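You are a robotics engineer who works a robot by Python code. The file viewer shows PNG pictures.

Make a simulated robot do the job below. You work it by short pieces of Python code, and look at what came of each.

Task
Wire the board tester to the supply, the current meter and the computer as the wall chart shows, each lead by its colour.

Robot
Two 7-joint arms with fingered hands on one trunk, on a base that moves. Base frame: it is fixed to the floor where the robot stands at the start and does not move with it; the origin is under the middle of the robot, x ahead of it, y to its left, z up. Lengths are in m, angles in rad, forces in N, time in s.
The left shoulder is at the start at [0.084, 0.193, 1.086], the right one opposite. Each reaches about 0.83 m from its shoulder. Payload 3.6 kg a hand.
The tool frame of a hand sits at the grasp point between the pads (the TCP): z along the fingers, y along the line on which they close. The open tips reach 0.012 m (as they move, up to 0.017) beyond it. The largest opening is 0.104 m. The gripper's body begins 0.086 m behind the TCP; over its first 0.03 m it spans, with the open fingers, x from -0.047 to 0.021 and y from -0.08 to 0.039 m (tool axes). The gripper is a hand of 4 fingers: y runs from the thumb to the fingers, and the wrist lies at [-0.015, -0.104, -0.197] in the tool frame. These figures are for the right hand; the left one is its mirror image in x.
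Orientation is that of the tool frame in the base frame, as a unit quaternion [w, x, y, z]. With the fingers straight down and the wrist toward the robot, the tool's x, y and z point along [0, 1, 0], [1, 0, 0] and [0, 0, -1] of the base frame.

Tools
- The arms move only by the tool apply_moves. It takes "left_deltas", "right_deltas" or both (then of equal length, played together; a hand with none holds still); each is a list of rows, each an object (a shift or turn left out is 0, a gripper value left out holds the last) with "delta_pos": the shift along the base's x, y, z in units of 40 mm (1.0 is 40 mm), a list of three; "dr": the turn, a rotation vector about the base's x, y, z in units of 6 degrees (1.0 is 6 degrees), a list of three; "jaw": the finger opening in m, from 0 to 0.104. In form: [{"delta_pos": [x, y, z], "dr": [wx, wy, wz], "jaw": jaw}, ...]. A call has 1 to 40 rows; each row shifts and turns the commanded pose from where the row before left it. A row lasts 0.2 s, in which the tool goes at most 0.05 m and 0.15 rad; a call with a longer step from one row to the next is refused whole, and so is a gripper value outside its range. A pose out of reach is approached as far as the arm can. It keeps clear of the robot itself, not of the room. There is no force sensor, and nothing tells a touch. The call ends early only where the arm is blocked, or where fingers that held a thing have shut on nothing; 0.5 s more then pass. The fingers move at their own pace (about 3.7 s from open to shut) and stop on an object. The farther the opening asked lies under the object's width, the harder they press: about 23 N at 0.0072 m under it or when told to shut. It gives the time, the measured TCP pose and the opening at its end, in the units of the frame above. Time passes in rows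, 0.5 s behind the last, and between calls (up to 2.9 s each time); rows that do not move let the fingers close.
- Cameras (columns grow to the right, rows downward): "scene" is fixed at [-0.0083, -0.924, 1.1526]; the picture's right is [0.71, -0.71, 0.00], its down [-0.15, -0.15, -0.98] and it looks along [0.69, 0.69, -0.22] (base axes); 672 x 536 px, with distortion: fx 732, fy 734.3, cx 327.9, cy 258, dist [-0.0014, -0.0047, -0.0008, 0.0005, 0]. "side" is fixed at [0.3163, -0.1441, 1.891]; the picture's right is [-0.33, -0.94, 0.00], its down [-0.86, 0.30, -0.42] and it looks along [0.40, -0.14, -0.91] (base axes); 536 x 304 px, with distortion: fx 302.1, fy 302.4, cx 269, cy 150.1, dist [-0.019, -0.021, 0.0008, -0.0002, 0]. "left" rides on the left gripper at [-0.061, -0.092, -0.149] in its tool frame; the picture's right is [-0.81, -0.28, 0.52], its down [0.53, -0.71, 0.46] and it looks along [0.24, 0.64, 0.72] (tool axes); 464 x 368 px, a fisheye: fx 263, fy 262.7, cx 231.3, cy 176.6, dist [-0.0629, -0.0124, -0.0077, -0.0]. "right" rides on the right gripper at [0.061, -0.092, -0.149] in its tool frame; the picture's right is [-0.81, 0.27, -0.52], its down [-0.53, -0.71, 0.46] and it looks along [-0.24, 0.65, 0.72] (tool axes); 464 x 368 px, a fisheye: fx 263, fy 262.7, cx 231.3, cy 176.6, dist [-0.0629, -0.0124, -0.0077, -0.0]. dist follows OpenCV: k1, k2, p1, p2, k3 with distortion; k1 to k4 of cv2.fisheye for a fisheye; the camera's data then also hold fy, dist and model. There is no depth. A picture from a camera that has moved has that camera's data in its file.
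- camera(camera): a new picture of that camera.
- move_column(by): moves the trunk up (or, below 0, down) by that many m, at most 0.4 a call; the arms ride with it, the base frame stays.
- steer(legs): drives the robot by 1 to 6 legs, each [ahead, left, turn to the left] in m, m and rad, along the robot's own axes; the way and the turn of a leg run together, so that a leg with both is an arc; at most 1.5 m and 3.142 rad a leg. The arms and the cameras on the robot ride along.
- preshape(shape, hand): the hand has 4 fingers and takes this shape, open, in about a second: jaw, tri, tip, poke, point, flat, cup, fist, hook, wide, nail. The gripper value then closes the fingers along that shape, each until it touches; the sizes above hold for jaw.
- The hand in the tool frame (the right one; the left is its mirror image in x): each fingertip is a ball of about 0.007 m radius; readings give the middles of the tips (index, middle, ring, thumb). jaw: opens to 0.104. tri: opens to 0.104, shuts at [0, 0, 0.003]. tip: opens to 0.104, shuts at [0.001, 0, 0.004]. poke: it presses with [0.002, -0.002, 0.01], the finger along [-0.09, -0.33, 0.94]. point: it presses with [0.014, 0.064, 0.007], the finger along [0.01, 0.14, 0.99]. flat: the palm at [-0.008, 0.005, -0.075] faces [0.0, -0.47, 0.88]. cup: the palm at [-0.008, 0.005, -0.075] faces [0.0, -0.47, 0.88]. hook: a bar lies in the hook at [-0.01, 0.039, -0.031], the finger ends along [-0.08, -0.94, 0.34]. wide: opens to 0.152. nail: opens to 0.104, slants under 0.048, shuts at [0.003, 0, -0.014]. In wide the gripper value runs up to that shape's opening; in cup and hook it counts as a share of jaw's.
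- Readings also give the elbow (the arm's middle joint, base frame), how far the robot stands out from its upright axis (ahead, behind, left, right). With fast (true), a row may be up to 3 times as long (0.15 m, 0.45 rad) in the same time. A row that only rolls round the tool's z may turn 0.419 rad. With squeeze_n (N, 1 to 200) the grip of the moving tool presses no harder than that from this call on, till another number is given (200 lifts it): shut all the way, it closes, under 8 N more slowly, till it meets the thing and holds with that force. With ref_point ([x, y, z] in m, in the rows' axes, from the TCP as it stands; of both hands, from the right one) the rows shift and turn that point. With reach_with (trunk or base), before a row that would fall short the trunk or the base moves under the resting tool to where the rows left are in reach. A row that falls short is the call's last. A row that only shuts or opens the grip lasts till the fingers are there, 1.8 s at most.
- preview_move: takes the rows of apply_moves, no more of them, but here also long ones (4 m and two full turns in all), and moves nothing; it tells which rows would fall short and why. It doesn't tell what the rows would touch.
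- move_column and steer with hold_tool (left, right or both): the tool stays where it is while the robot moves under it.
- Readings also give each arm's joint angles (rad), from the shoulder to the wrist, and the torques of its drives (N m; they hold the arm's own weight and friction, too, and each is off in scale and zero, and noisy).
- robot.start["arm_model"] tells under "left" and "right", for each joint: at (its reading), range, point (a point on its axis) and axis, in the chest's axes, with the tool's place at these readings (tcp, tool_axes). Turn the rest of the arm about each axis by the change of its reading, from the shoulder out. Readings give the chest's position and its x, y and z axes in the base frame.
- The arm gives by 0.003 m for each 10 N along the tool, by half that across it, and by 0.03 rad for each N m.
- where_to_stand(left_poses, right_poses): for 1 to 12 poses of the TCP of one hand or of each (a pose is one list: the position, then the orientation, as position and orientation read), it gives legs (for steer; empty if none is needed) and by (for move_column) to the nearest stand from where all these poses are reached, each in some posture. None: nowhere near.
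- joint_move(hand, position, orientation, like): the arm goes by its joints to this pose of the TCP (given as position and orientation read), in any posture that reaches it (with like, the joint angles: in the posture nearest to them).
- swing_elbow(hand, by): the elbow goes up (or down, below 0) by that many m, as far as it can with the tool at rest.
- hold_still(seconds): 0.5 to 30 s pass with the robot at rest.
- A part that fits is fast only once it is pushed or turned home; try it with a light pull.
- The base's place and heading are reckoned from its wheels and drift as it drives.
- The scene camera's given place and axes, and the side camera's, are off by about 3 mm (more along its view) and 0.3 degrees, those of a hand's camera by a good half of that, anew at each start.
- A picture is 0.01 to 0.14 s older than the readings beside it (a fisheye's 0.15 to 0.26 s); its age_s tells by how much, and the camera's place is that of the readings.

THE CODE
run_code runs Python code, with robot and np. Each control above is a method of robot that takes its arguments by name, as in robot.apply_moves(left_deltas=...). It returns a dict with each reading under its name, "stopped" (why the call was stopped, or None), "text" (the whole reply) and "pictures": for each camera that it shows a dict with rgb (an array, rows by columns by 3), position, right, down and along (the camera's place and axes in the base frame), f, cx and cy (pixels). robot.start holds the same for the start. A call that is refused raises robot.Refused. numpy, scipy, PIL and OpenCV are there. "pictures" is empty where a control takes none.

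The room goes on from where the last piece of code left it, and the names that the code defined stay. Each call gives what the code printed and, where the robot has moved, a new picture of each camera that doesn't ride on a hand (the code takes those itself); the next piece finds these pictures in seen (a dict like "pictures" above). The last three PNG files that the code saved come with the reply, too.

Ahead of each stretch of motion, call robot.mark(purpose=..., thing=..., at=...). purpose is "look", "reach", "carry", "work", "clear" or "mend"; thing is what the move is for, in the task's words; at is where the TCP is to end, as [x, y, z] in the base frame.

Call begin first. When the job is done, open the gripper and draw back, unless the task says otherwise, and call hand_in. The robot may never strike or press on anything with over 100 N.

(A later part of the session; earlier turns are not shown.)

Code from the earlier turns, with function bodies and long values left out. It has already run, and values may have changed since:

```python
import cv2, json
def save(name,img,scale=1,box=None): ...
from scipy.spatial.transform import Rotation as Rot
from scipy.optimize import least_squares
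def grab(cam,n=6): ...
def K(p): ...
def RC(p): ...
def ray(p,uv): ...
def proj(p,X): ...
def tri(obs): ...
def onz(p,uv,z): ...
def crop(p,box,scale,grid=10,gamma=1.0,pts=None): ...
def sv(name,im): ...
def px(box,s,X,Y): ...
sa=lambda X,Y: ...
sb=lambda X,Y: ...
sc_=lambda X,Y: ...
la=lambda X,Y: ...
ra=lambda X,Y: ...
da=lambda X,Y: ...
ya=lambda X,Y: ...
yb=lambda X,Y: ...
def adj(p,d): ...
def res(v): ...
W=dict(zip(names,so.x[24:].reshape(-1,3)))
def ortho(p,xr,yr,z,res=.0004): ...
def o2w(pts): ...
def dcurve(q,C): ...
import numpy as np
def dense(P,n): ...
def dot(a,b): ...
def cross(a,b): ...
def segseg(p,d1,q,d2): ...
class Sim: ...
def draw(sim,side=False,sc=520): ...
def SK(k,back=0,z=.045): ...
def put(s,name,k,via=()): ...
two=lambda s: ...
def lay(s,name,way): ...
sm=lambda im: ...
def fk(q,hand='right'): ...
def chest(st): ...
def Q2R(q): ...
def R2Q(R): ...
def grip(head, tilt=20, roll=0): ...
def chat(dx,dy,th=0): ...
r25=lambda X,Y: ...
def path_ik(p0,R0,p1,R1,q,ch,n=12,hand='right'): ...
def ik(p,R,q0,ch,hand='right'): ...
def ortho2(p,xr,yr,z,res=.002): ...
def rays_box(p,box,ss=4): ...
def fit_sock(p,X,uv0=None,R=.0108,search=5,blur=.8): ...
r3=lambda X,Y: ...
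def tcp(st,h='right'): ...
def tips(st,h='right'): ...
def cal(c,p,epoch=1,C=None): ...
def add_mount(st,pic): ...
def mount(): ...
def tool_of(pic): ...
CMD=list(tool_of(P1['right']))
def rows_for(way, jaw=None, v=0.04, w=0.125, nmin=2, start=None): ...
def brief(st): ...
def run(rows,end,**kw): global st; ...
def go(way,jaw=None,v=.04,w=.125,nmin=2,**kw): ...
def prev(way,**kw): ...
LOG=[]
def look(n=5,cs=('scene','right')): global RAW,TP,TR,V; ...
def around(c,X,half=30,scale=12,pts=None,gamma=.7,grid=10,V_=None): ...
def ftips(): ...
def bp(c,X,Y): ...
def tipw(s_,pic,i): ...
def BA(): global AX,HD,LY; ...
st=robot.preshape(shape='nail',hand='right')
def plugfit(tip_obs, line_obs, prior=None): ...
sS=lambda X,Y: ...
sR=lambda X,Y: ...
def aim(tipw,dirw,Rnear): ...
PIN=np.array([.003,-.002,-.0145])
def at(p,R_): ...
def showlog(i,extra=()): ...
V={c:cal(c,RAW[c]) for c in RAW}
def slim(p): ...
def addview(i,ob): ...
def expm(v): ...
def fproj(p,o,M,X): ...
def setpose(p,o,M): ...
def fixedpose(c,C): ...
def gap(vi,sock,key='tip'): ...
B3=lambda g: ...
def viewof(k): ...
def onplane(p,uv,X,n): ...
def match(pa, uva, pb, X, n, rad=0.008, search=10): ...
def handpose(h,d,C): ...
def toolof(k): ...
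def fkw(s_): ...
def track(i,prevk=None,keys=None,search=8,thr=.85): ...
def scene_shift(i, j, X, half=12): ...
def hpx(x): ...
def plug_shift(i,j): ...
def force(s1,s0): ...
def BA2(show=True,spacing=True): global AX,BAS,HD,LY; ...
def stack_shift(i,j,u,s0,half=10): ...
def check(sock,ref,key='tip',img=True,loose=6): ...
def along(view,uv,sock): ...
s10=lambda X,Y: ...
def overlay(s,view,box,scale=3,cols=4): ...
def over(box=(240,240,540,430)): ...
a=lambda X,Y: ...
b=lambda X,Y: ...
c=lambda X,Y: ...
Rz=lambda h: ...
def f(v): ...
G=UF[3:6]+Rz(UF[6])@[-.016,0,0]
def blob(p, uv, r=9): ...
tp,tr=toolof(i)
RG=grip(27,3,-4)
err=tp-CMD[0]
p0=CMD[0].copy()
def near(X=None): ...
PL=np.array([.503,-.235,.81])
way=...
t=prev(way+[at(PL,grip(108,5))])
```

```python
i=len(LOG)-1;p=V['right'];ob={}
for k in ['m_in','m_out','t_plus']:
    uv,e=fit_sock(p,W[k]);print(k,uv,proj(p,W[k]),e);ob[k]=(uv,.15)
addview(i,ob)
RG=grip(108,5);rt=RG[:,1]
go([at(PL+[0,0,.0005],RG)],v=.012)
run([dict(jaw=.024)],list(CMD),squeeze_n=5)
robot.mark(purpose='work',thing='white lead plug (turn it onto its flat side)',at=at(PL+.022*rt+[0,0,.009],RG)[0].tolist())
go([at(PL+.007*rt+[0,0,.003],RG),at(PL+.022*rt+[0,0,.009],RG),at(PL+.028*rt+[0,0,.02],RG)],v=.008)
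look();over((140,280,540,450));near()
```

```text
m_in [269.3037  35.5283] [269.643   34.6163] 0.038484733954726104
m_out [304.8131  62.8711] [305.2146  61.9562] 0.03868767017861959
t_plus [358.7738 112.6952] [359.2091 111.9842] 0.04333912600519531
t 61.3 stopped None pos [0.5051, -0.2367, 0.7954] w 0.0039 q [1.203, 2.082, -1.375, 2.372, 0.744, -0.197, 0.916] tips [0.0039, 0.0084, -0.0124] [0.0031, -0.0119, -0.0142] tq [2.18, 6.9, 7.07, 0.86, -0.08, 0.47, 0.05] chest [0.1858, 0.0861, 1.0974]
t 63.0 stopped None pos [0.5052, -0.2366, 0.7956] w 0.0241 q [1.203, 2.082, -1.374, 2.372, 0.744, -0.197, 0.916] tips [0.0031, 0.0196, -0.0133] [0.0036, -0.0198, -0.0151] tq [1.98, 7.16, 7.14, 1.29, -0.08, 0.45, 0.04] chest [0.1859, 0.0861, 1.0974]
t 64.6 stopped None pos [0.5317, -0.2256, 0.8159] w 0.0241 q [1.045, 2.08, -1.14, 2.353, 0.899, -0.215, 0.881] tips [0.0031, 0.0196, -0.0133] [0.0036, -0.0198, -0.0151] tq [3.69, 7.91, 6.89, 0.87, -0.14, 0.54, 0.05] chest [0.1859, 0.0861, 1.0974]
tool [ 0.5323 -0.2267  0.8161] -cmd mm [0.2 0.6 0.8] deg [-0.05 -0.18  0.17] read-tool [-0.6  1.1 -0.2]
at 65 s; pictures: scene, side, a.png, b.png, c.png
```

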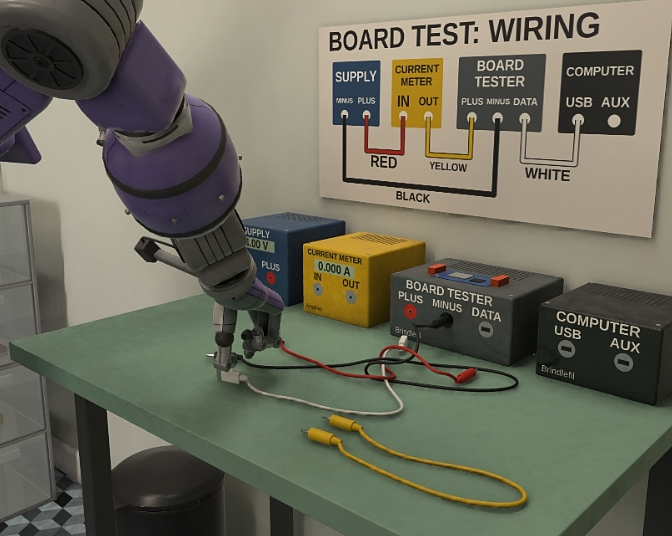

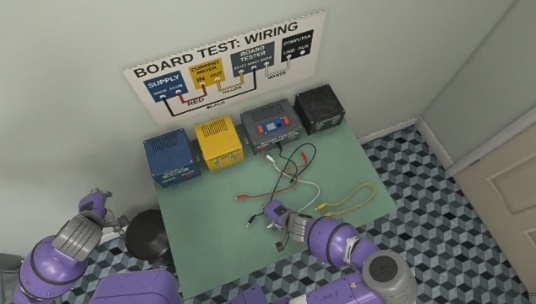

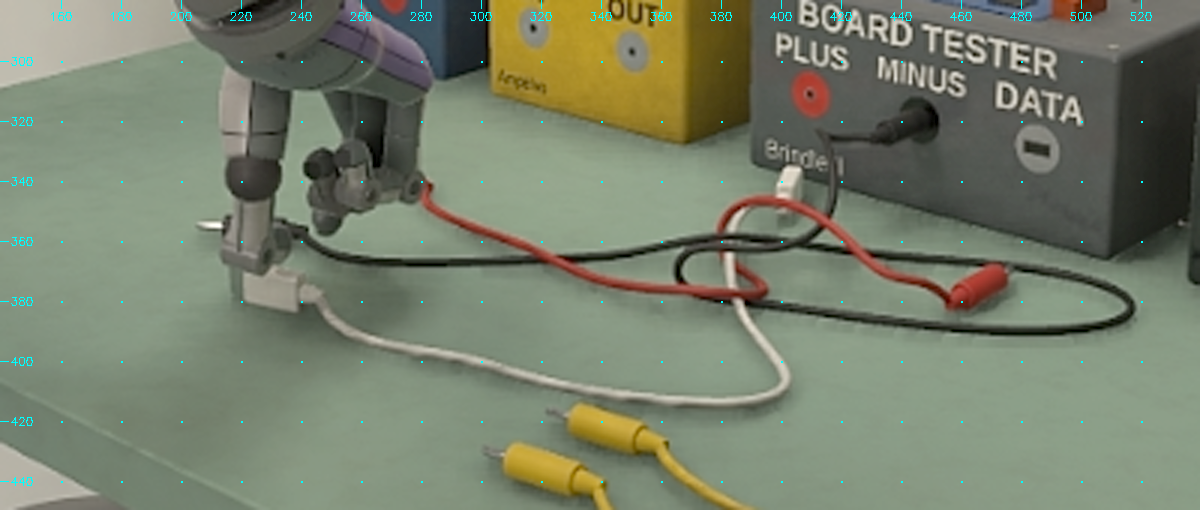

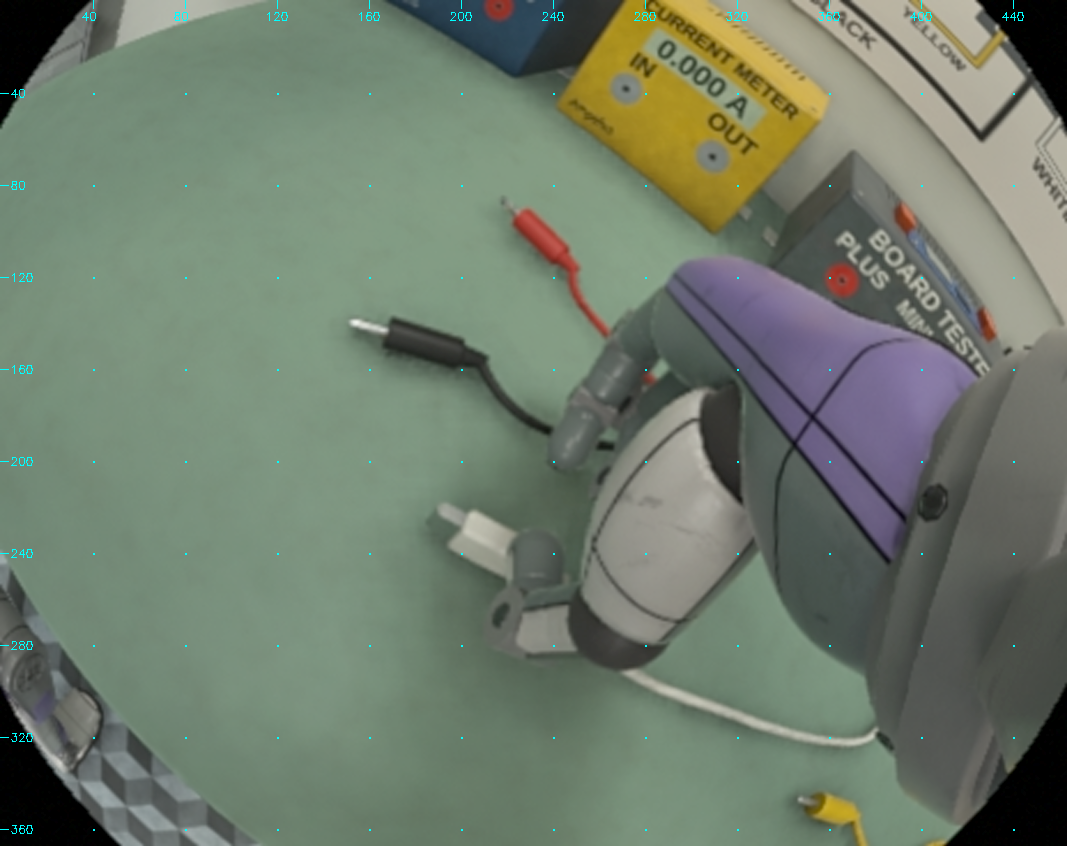

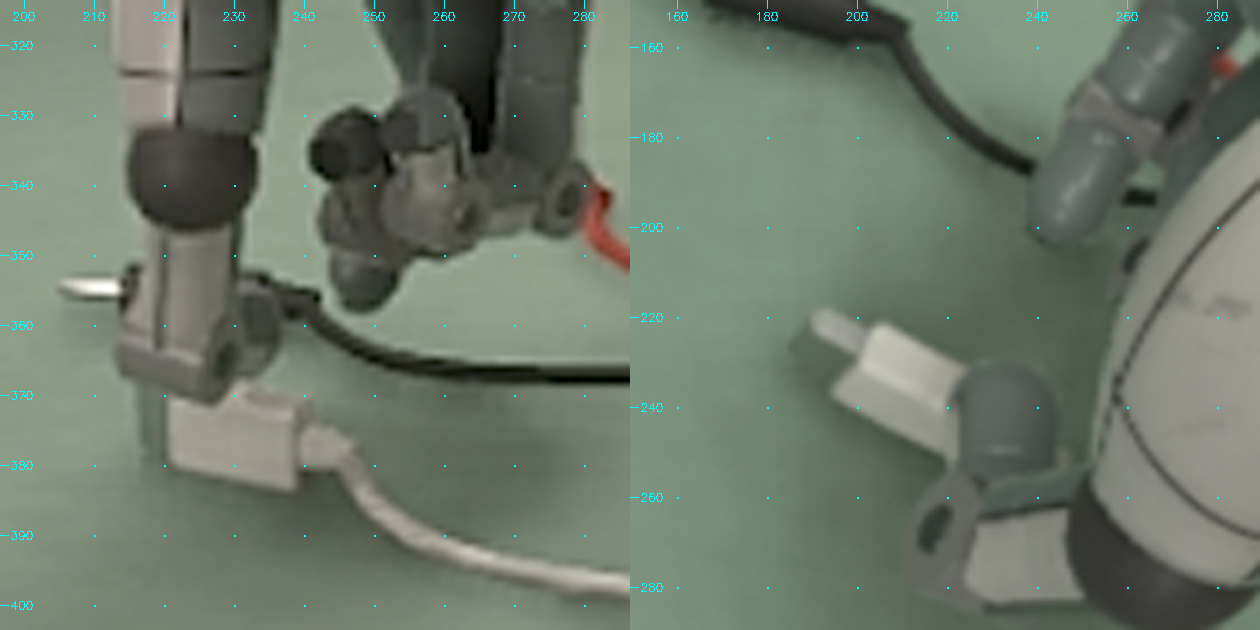

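```python
US=np.array([.0275,.0043,.0074])
def usbfit(O,x0,R0,prior=None):
    # O: (view,uv,point in plug frame [m]); plug frame: origin at the body's front face, x toward the tip, y thin way, z wide way
    def f(v):
        R_=Rot.from_rotvec(v[3:]).as_matrix()@R0;r=[(proj(p_,v[:3]+R_@np.array(k))-uv)/.4 for p_,uv,k in O]
        r.append(v[3:]/1.0)
        if prior: r.append(prior(v[:3],R_))
        return np.concatenate(r)
    r=least_squares(f,np.r_[x0,0,0,0],x_scale=[.001]*3+[.03]*3);R_=Rot.from_rotvec(r.x[3:]).as_matrix()@R0;cov=np.linalg.inv(r.jac.T@r.jac)
    print('front',r.x[:3],'yaw,pitch,roll',np.round(Rot.from_matrix(R_).as_euler('ZYX',degrees=True)*[1,-1,1],1),'res',np.round(r.fun[:2*len(O)]*.4,1),'sd',np.round(np.sqrt(np.diag(cov))*np.r_[[1e3]*3,[57]*3],1))
    return r.x[:3],R_
h=lambda X,Y:px((150,150,290,290),4.5,X-630,Y);s_=lambda X,Y:bp('scene',X,Y)
O=[(V['right'],h(831,388),US*(0,1,-1)),(V['right'],h(862,358),US*(0,1,1)),(V['right'],h(878,320),US*(0,-1,1)),(V['scene'],s_(167,465),US*(0,1,-1)),(V['scene'],s_(298,492),US*(-1,1,-1)),(V['scene'],s_(297,414),US*(-1,1,1)),(V['scene'],s_(313,400),US*(-1,-1,1))]
x1,R1=usbfit(O,[.51,-.22,.809],Rz(1.88))
c1=x1+R1@[-.016,0,0];print(c1,(c1-PL)@rt)
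sv('a.png',np.hstack([crop(LOG[-2][1]['scene'],(200,330,420,430),5,20,.8)]));sv('b.png',crop(LOG[-1][1]['scene'],(200,330,420,430),5,20,.8))
sv('c.png',np.hstack([crop(LOG[k][1]['scene'],(388,325,418,355),12,10,.8) for k in(24,25,26,27)]))
```

```text
front [ 0.516  -0.212   0.8092] yaw,pitch,roll [100.    0.2   0.3] res [-1.5  0.6 -1.2  0.5  1.  -0.4  1.9 -1.1 -0.4 -0.  -0.5 -0.2  1.9 -0.2] sd [0.3 0.2 0.4 1.  1.3 1. ]
[ 0.5187 -0.2278  0.8091] 0.017188068405174364
at 65 s; pictures: a.png, b.png, c.png
```

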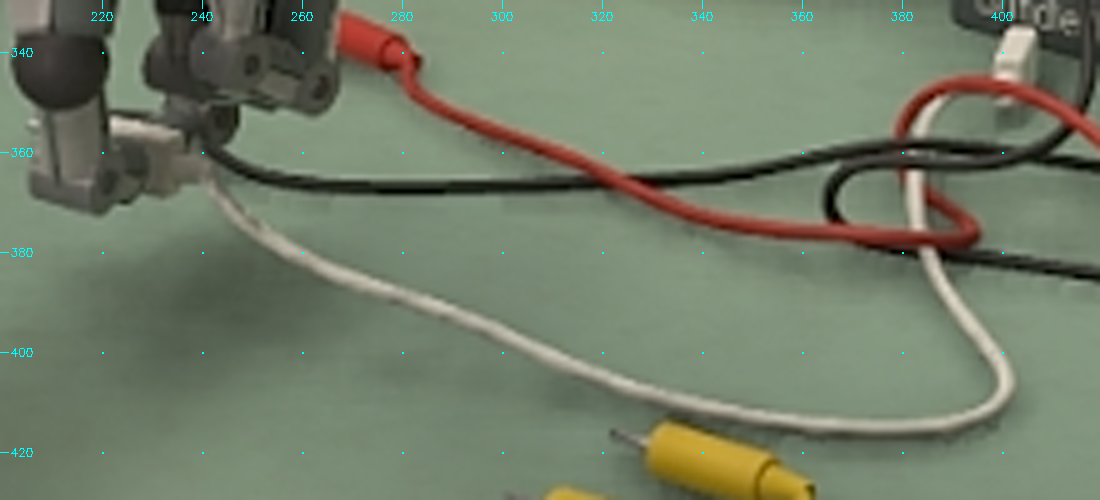

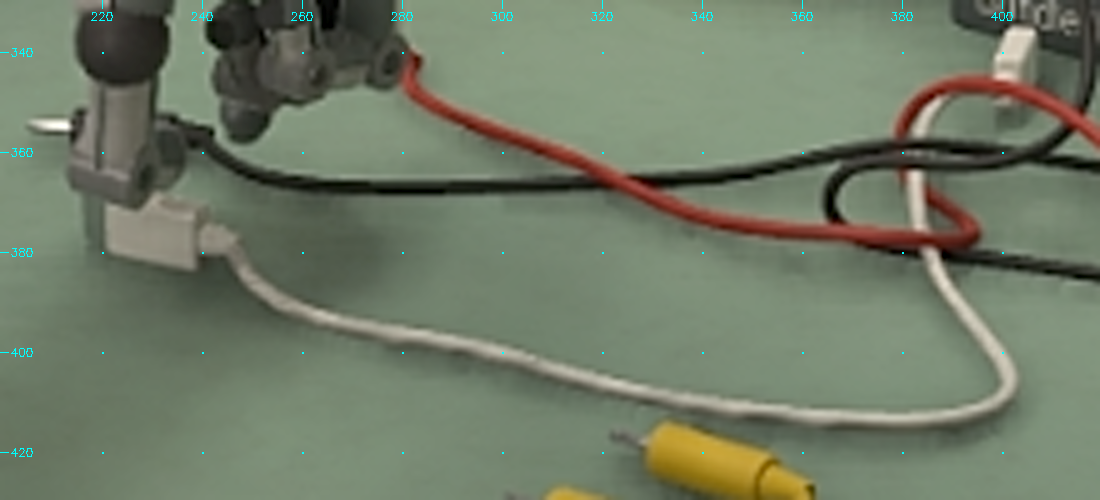

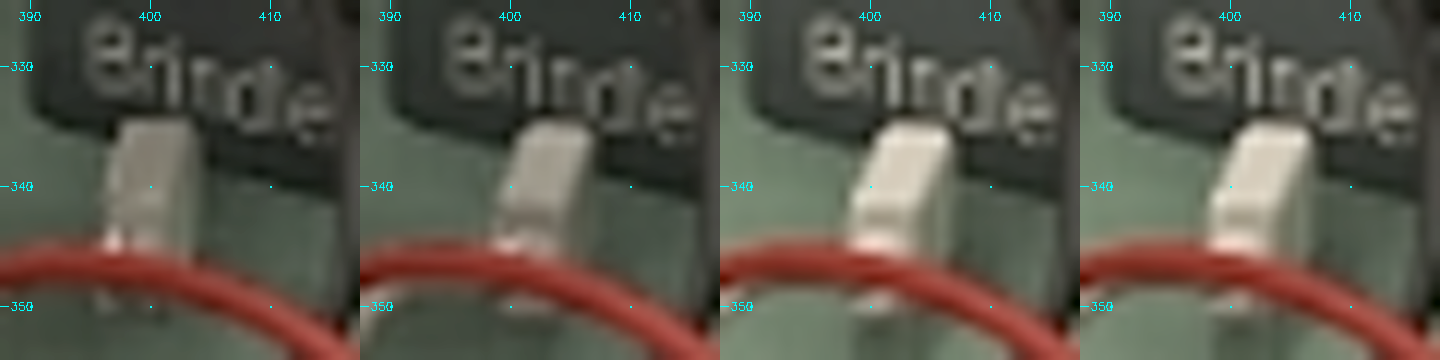

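```python
th=(ftips()[1]+st['right_position']+TR@np.array(st['right_fingertips'][3]))/2
lf=R1[:,1].copy();lf[2]=0;P_=x1+R1@[-.014,.0043,0];P_[2]=.8013;print(th,P_)
off=CMD[0]-th
pts=[(-.0028,.0235),(-.0026,.0205),(.0025,.0208),(.0088,.0202),(.013,.0185),(.0163,.016),(.0185,.013)]
robot.mark(purpose='work',thing='white lead plug (roll it onto its flat side)',at=(P_+pts[-1][0]*lf+[0,0,pts[-1][1]]+off).tolist())
go([(P_+u*lf+[0,0,z]+off,None) for u,z in pts],v=.005)
look();near()
```

```text
[ 0.5124 -0.2302  0.8313] [ 0.5141 -0.2266  0.8013]
t 66.9 stopped None pos [0.5146, -0.2251, 0.7977] w 0.0243 q [1.183, 2.053, -1.316, 2.377, 0.75, -0.241, 0.941] tips [0.0031, 0.0196, -0.0133] [0.0019, -0.0212, -0.0146] tq [2.71, 6.92, 6.99, 1.23, -0.13, 0.37, 0.11] chest [0.1859, 0.0861, 1.0974]
tool [ 0.5156 -0.2262  0.7983] -cmd mm [ 0.   0.8 -0. ] deg [-0.02 -0.32  0.17] read-tool [-1.   1.1 -0.6]
at 67 s; pictures: scene, side, c.png
```

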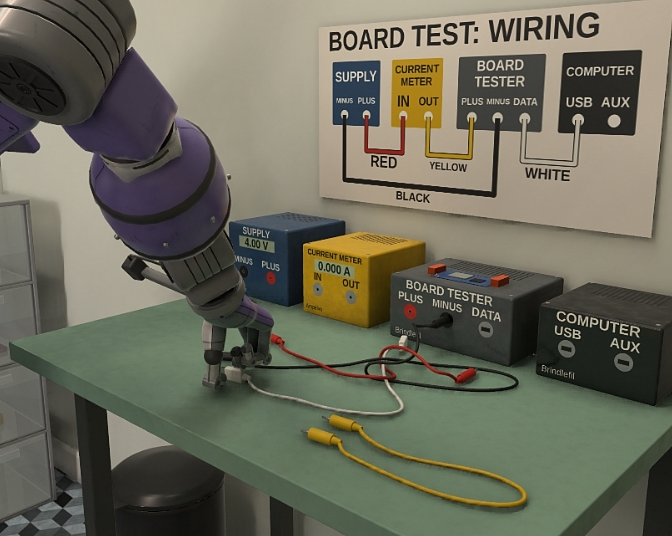

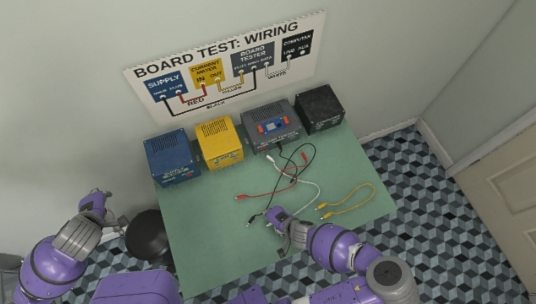

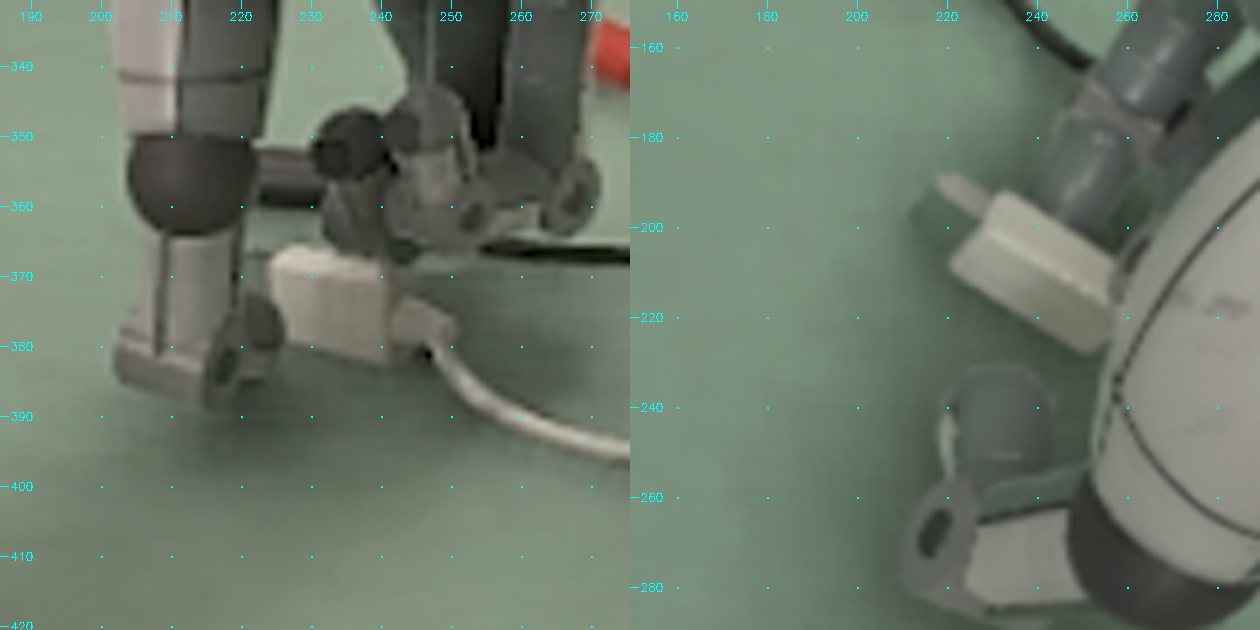

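```python
def dif(i,j,box,sc,c='scene'):
    A=LOG[i][1][c]['rgb'];B=LOG[j][1][c]['rgb'];g=lambda x:cv2.cvtColor(x,cv2.COLOR_RGB2GRAY)
    return crop(np.dstack([g(A),g(B),g(B)]),box,sc,20,.8)
sv('a.png',np.vstack([dif(26,27,(200,325,420,425),6),dif(27,28,(200,325,420,425),6)]))
O=[(V['right'],h(947,265),US*(0,1,-1)),(V['right'],h(982,226),US*(0,1,1)),(V['right'],h(997,190),US*(0,-1,1)),(V['right'],h(1090,355),US*(-1,1,-1)),(V['scene'],s_(388,364),US*(-1,1,-1)),(V['scene'],s_(388,283),US*(-1,1,1)),(V['scene'],s_(268,264),US*(0,1,1))]
x2,R2=usbfit(O,[.51,-.22,.809],Rz(1.88))
sv('b.png',np.hstack([crop(LOG[k][1]['right'],(170,170,400,368),3,20,.8) for k in(27,28)]))
sv('c.png',np.vstack([dif(24,25,(300,310,480,425),6),dif(25,26,(300,310,480,425),6)]))
```

```text
front [ 0.5207 -0.211   0.8082] yaw,pitch,roll [101.5  -3.1  -4. ] res [-0.7  0.4 -1.   0.5  0.9 -0.9 -0.2  0.4  1.3 -0.5 -0.1  0.   0.4 -0.6] sd [0.4 0.1 0.4 0.9 1.4 0.9]
at 67 s; pictures: a.png, b.png, c.png
```

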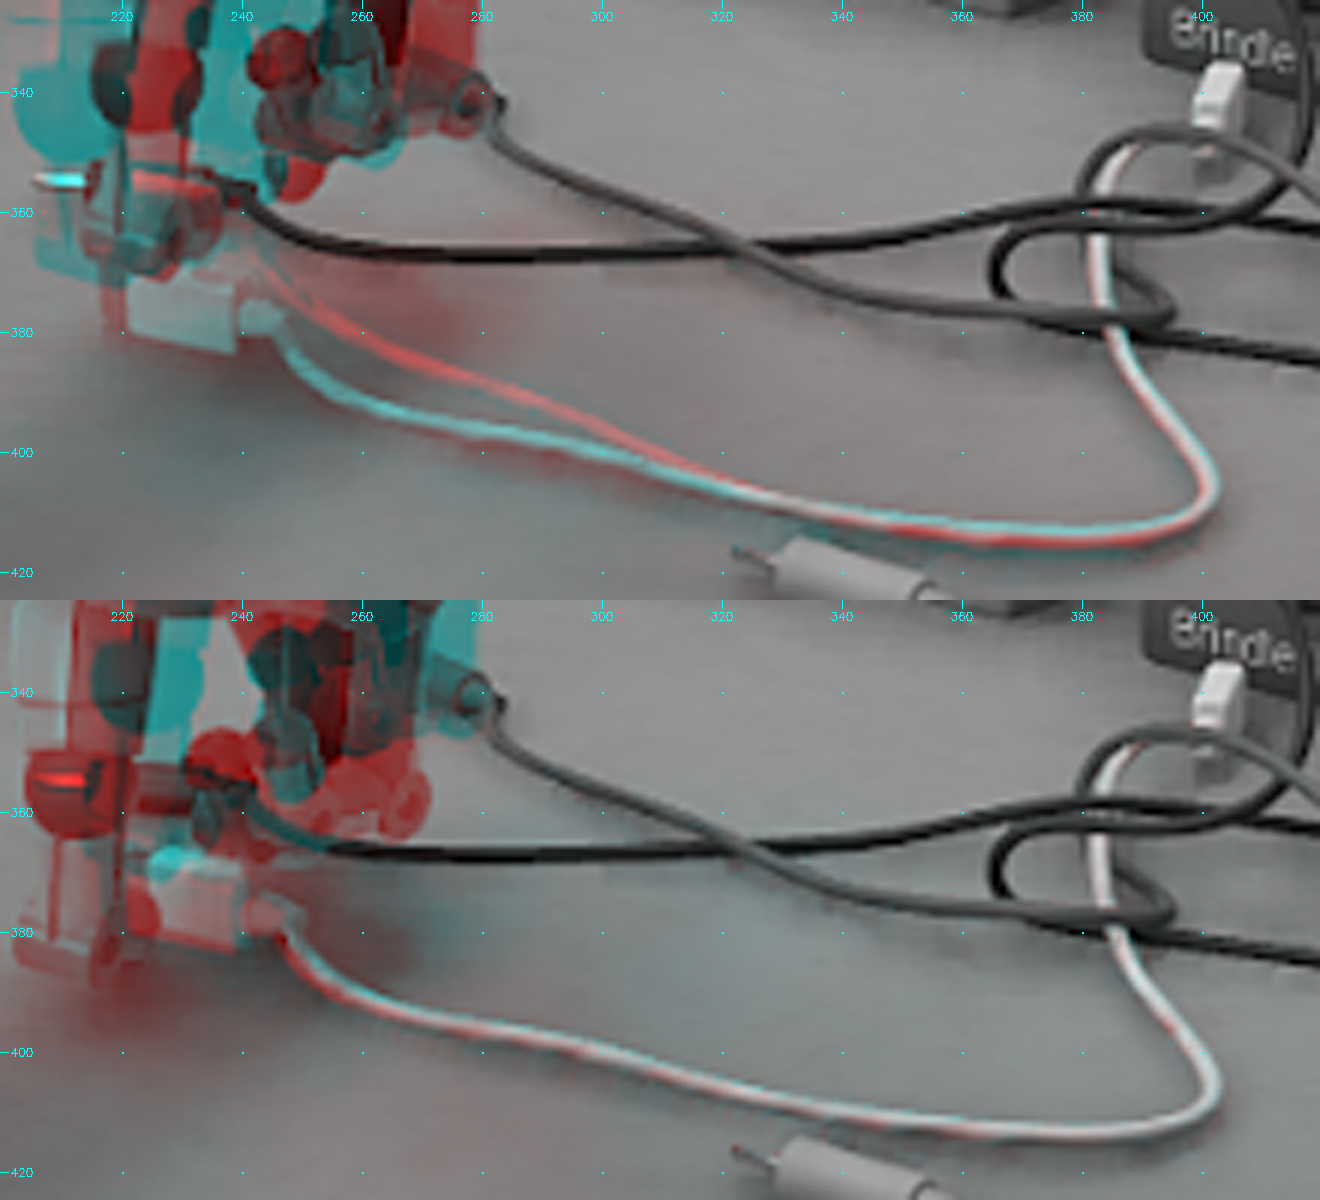

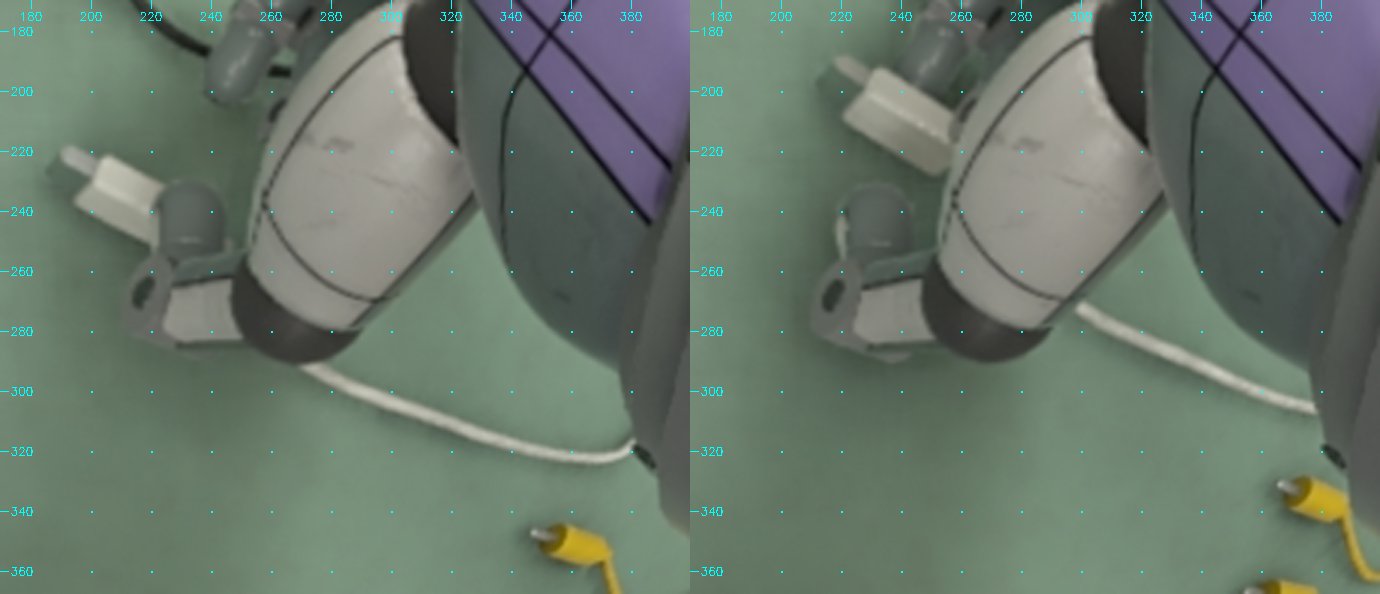

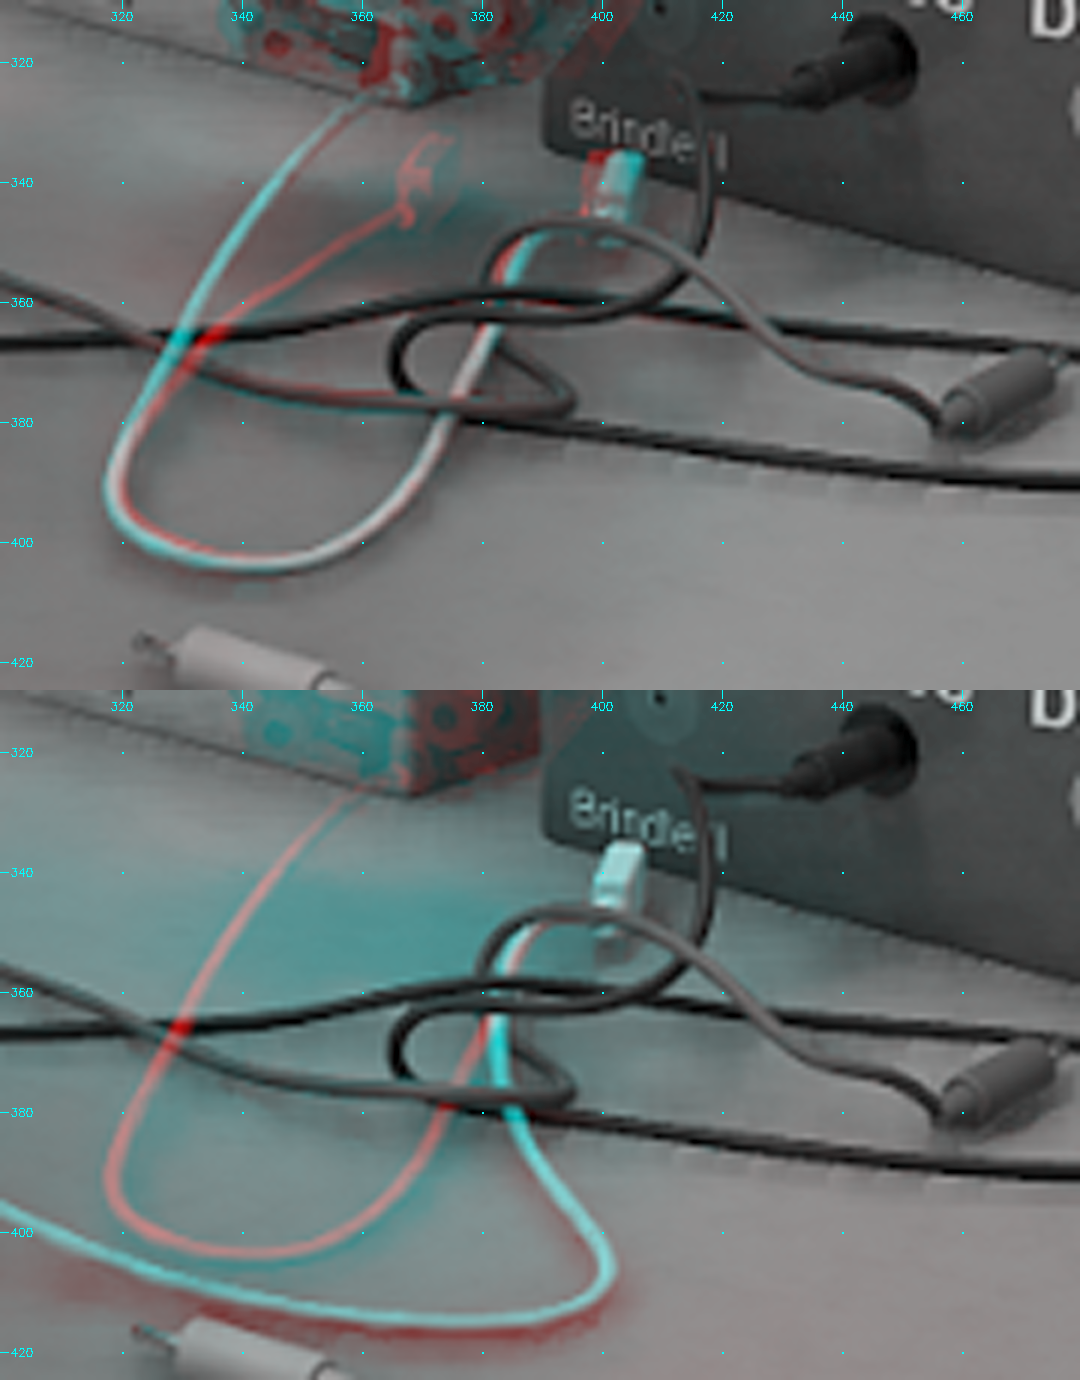

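```python
d=W['r2_tip']-W['r2_end'];d[2]=0;d/=np.linalg.norm(d);hd=np.degrees(np.arctan2(d[1],d[0]));print(hd)
G=W['r2_tip']-.033*d;G[2]=.8075;RG=grip(hd,10)
pc=CMD[0]+CMD[1]@PIN
way=[at(pc+.003*rt+[0,0,.022],CMD[1]),at([.57,-.195,.858],grip(98,8)),at(G+[-.01,-.003,.045],RG),at(G+[0,0,.025],RG)]
t=prev(way+[at(G,RG)])
if 'every row' in t:
    robot.mark(purpose='reach',thing='red lead, other plug',at=at(G,RG)[0].tolist())
    go(way);look();over((200,280,540,450));near()
    print(ftips(),np.round(TR.T@(G+[0,0,.025]-TP)*1e3,1),proj(V['right'],W['r2_tip']))
```

```text
84.77717012057217
7 every row is in reach
right fingertips at the last pose, as now bent (base frame): [[0.672, -0.153, 0.806], [0.646, -0.168, 0.837], [0.642, -0.185, 0.843], [0.631, -0.15, 0.806]]
t 68.7 stopped None pos [0.6532, -0.1511, 0.8153] w 0.0243 q [1.1, 1.491, -0.759, 2.196, 0.833, -0.972, 1.251] tips [0.0031, 0.0196, -0.0133] [0.0018, -0.0202, -0.0147] tq [7.28, 7.56, 9.96, 2.1, -0.49, 0.44, 0.09] chest [0.1858, 0.086, 1.0974]
tool [ 0.6542 -0.1504  0.8169] -cmd mm [ 1.5  2.7 -0.8] deg [0.11 0.04 0.15] read-tool [-1.  -0.7 -1.6]
[[ 0.6738 -0.1515  0.8305]
 [ 0.6341 -0.1495  0.8317]] [  0.4  -3.2 -15.7] [187.2181 215.9053]
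at 69 s; pictures: scene, side, a.png, b.png, c.png
```

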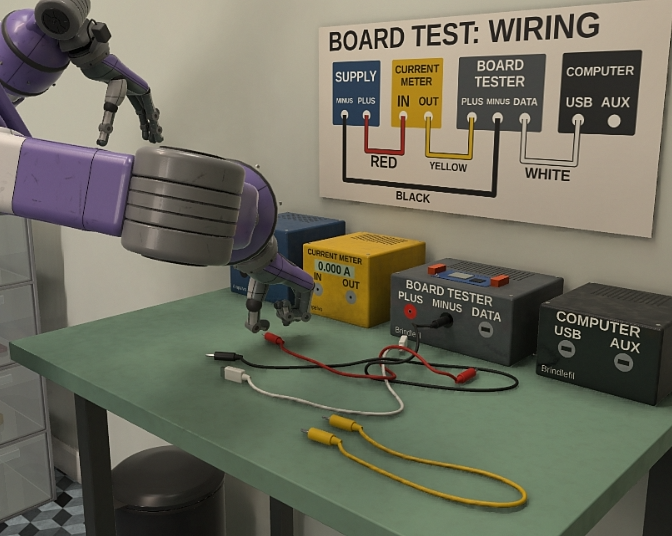

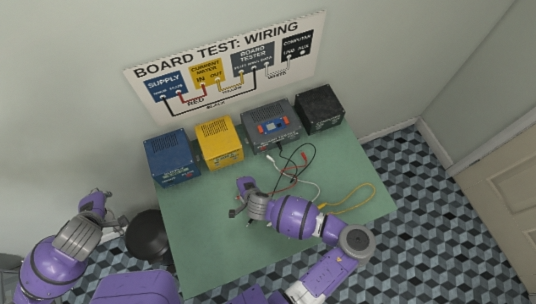

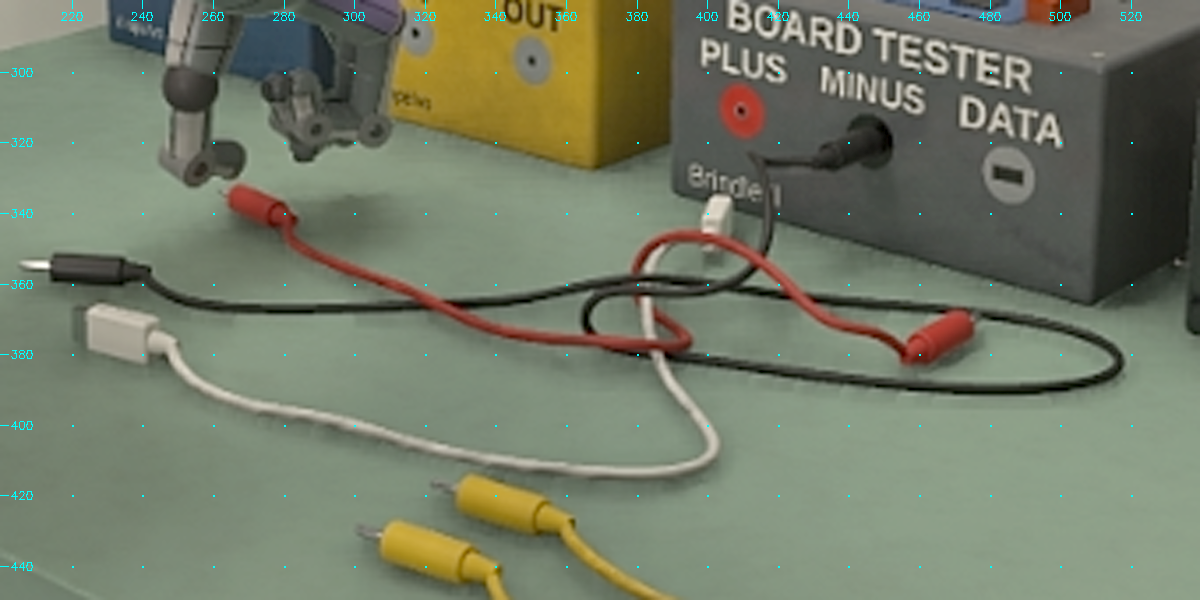

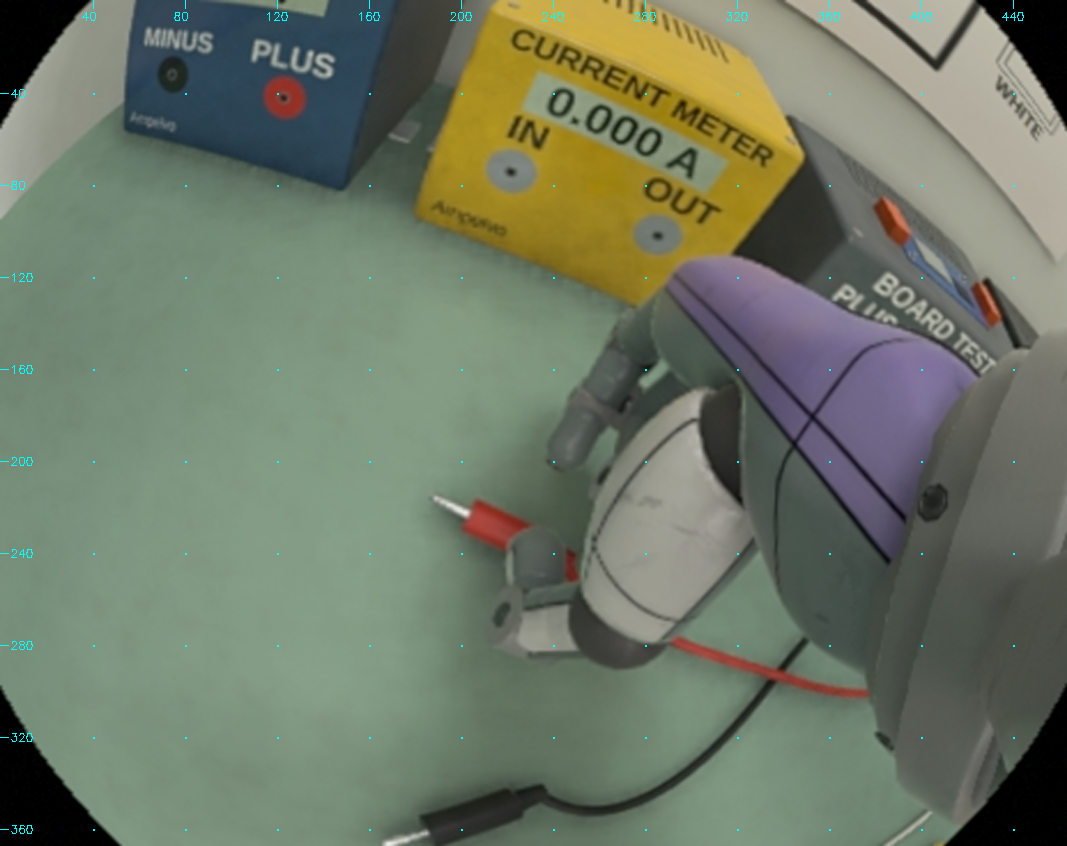

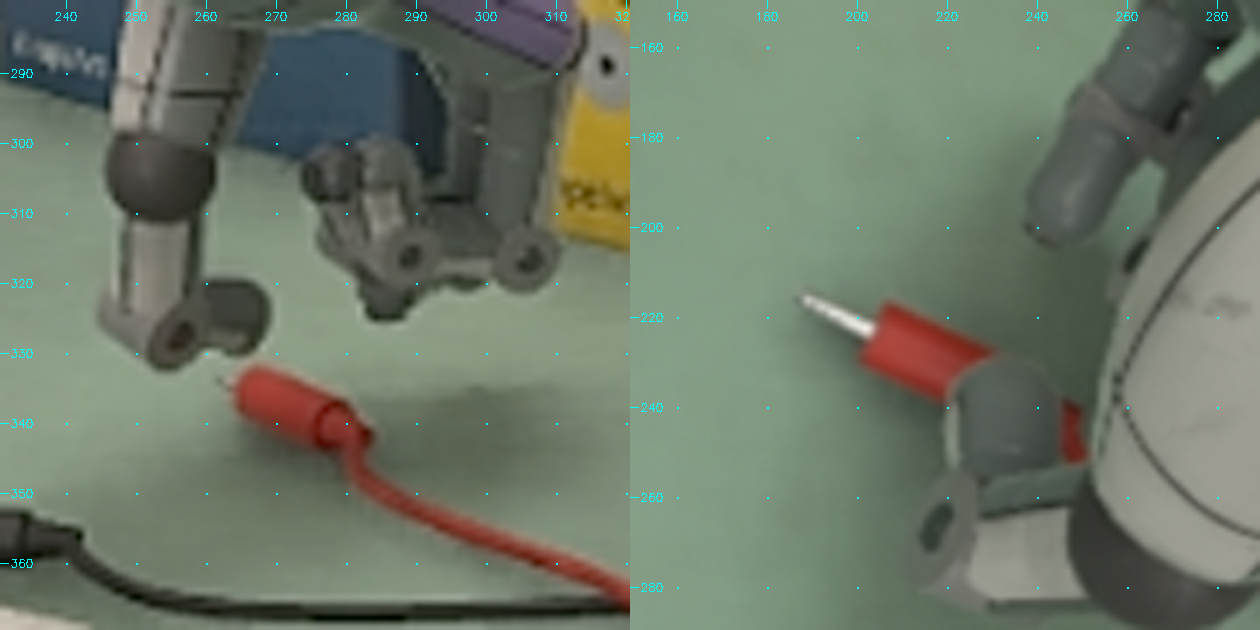

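```python
i=len(LOG)-1;p=V['right'];ob={}
for k in ['s_minus','s_plus','m_in','m_out']:
    uv,e=fit_sock(p,W[k]);ob[k]=(uv,.15)
addview(i,ob)
def pick(G,RG,thing,dest,back=(0,0)):
    go([at(G,RG)],v=.015)
    run([dict(jaw=0.0)],list(CMD),squeeze_n=5)
    robot.mark(purpose='carry',thing=thing,at=list(map(float,dest)))
    b=np.array([*back,0.]);run([dict(delta_pos=(np.array([0,0,.2])+b*k*.03).tolist()) for k in range(3)],[CMD[0]+[0,0,.024]+b*.0036,CMD[1]])
PL=np.array([.638,-.55,.8085]);RL=grip(20,10)
way=[at([.635,-.21,.915],grip(80,10)),at([.62,-.34,.97],grip(62,10)),at([.627,-.47,.935],grip(36,10)),at([.636,-.54,.855],RL)]
t=prev([at(G,RG)]+way+[at(PL,RL)])
if 'every row' in t:
    pick(G+[-.001,-.002,.001],RG,'red lead plug (lay it out to the right, off the white lead)',at(PL,RL)[0],(0,-1))
    if .005<st['right_grip_width']<.011:
        go(way,squeeze_n=8)
    look();over((300,290,600,470));near()
```

```text
17 every row is in reach
right fingertips at the last pose, as now bent (base frame): [[0.645, -0.569, 0.807], [0.62, -0.553, 0.838], [0.603, -0.556, 0.844], [0.63, -0.532, 0.809]]
t 69.9 stopped None pos [0.6507, -0.1536, 0.7924] w 0.0243 q [1.051, 1.484, -0.789, 2.175, 0.761, -0.916, 1.285] tips [0.0031, 0.0196, -0.0133] [0.0018, -0.0202, -0.0147] tq [7.14, 7.64, 9.57, 2.14, -0.42, 0.38, 0.08] chest [0.1859, 0.0861, 1.0974]
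t 71.4 stopped None pos [0.6503, -0.1535, 0.7923] w 0.0071 q [1.051, 1.484, -0.789, 2.176, 0.761, -0.916, 1.285] tips [0.0043, 0.0087, -0.0149] [0.0033, -0.0125, -0.0153] tq [7.65, 7.05, 10.38, 2.13, -0.41, 0.39, 0.05] chest [0.1859, 0.0861, 1.0974]
t 72.6 stopped None pos [0.651, -0.158, 0.8184] w 0.007 q [1.08, 1.524, -0.754, 2.201, 0.84, -0.941, 1.253] tips [0.0043, 0.0087, -0.0149] [0.0033, -0.0125, -0.0153] tq [7.77, 7.45, 10.33, 1.49, -0.39, 0.44, -0.01] chest [0.1859, 0.0861, 1.0974]
t 75.9 stopped None pos [0.6352, -0.5393, 0.8406] w 0.0049 q [1.122, 1.824, -0.993, 1.51, 1.119, -0.841, 1.592] tips [0.0045, 0.0082, -0.0125] [0.0023, -0.0134, -0.0147] tq [4.57, 11.35, 9.69, -1.32, -0.55, 0.22, 0.07] chest [0.1859, 0.0861, 1.097]
tool [ 0.6375 -0.54    0.8407] -cmd mm [1.2 2.  0.5] deg [-0.49 -0.06  0.11] read-tool [-2.3  0.7 -0.1]
at 76 s; pictures: scene, side, a.png, b.png, c.png
```

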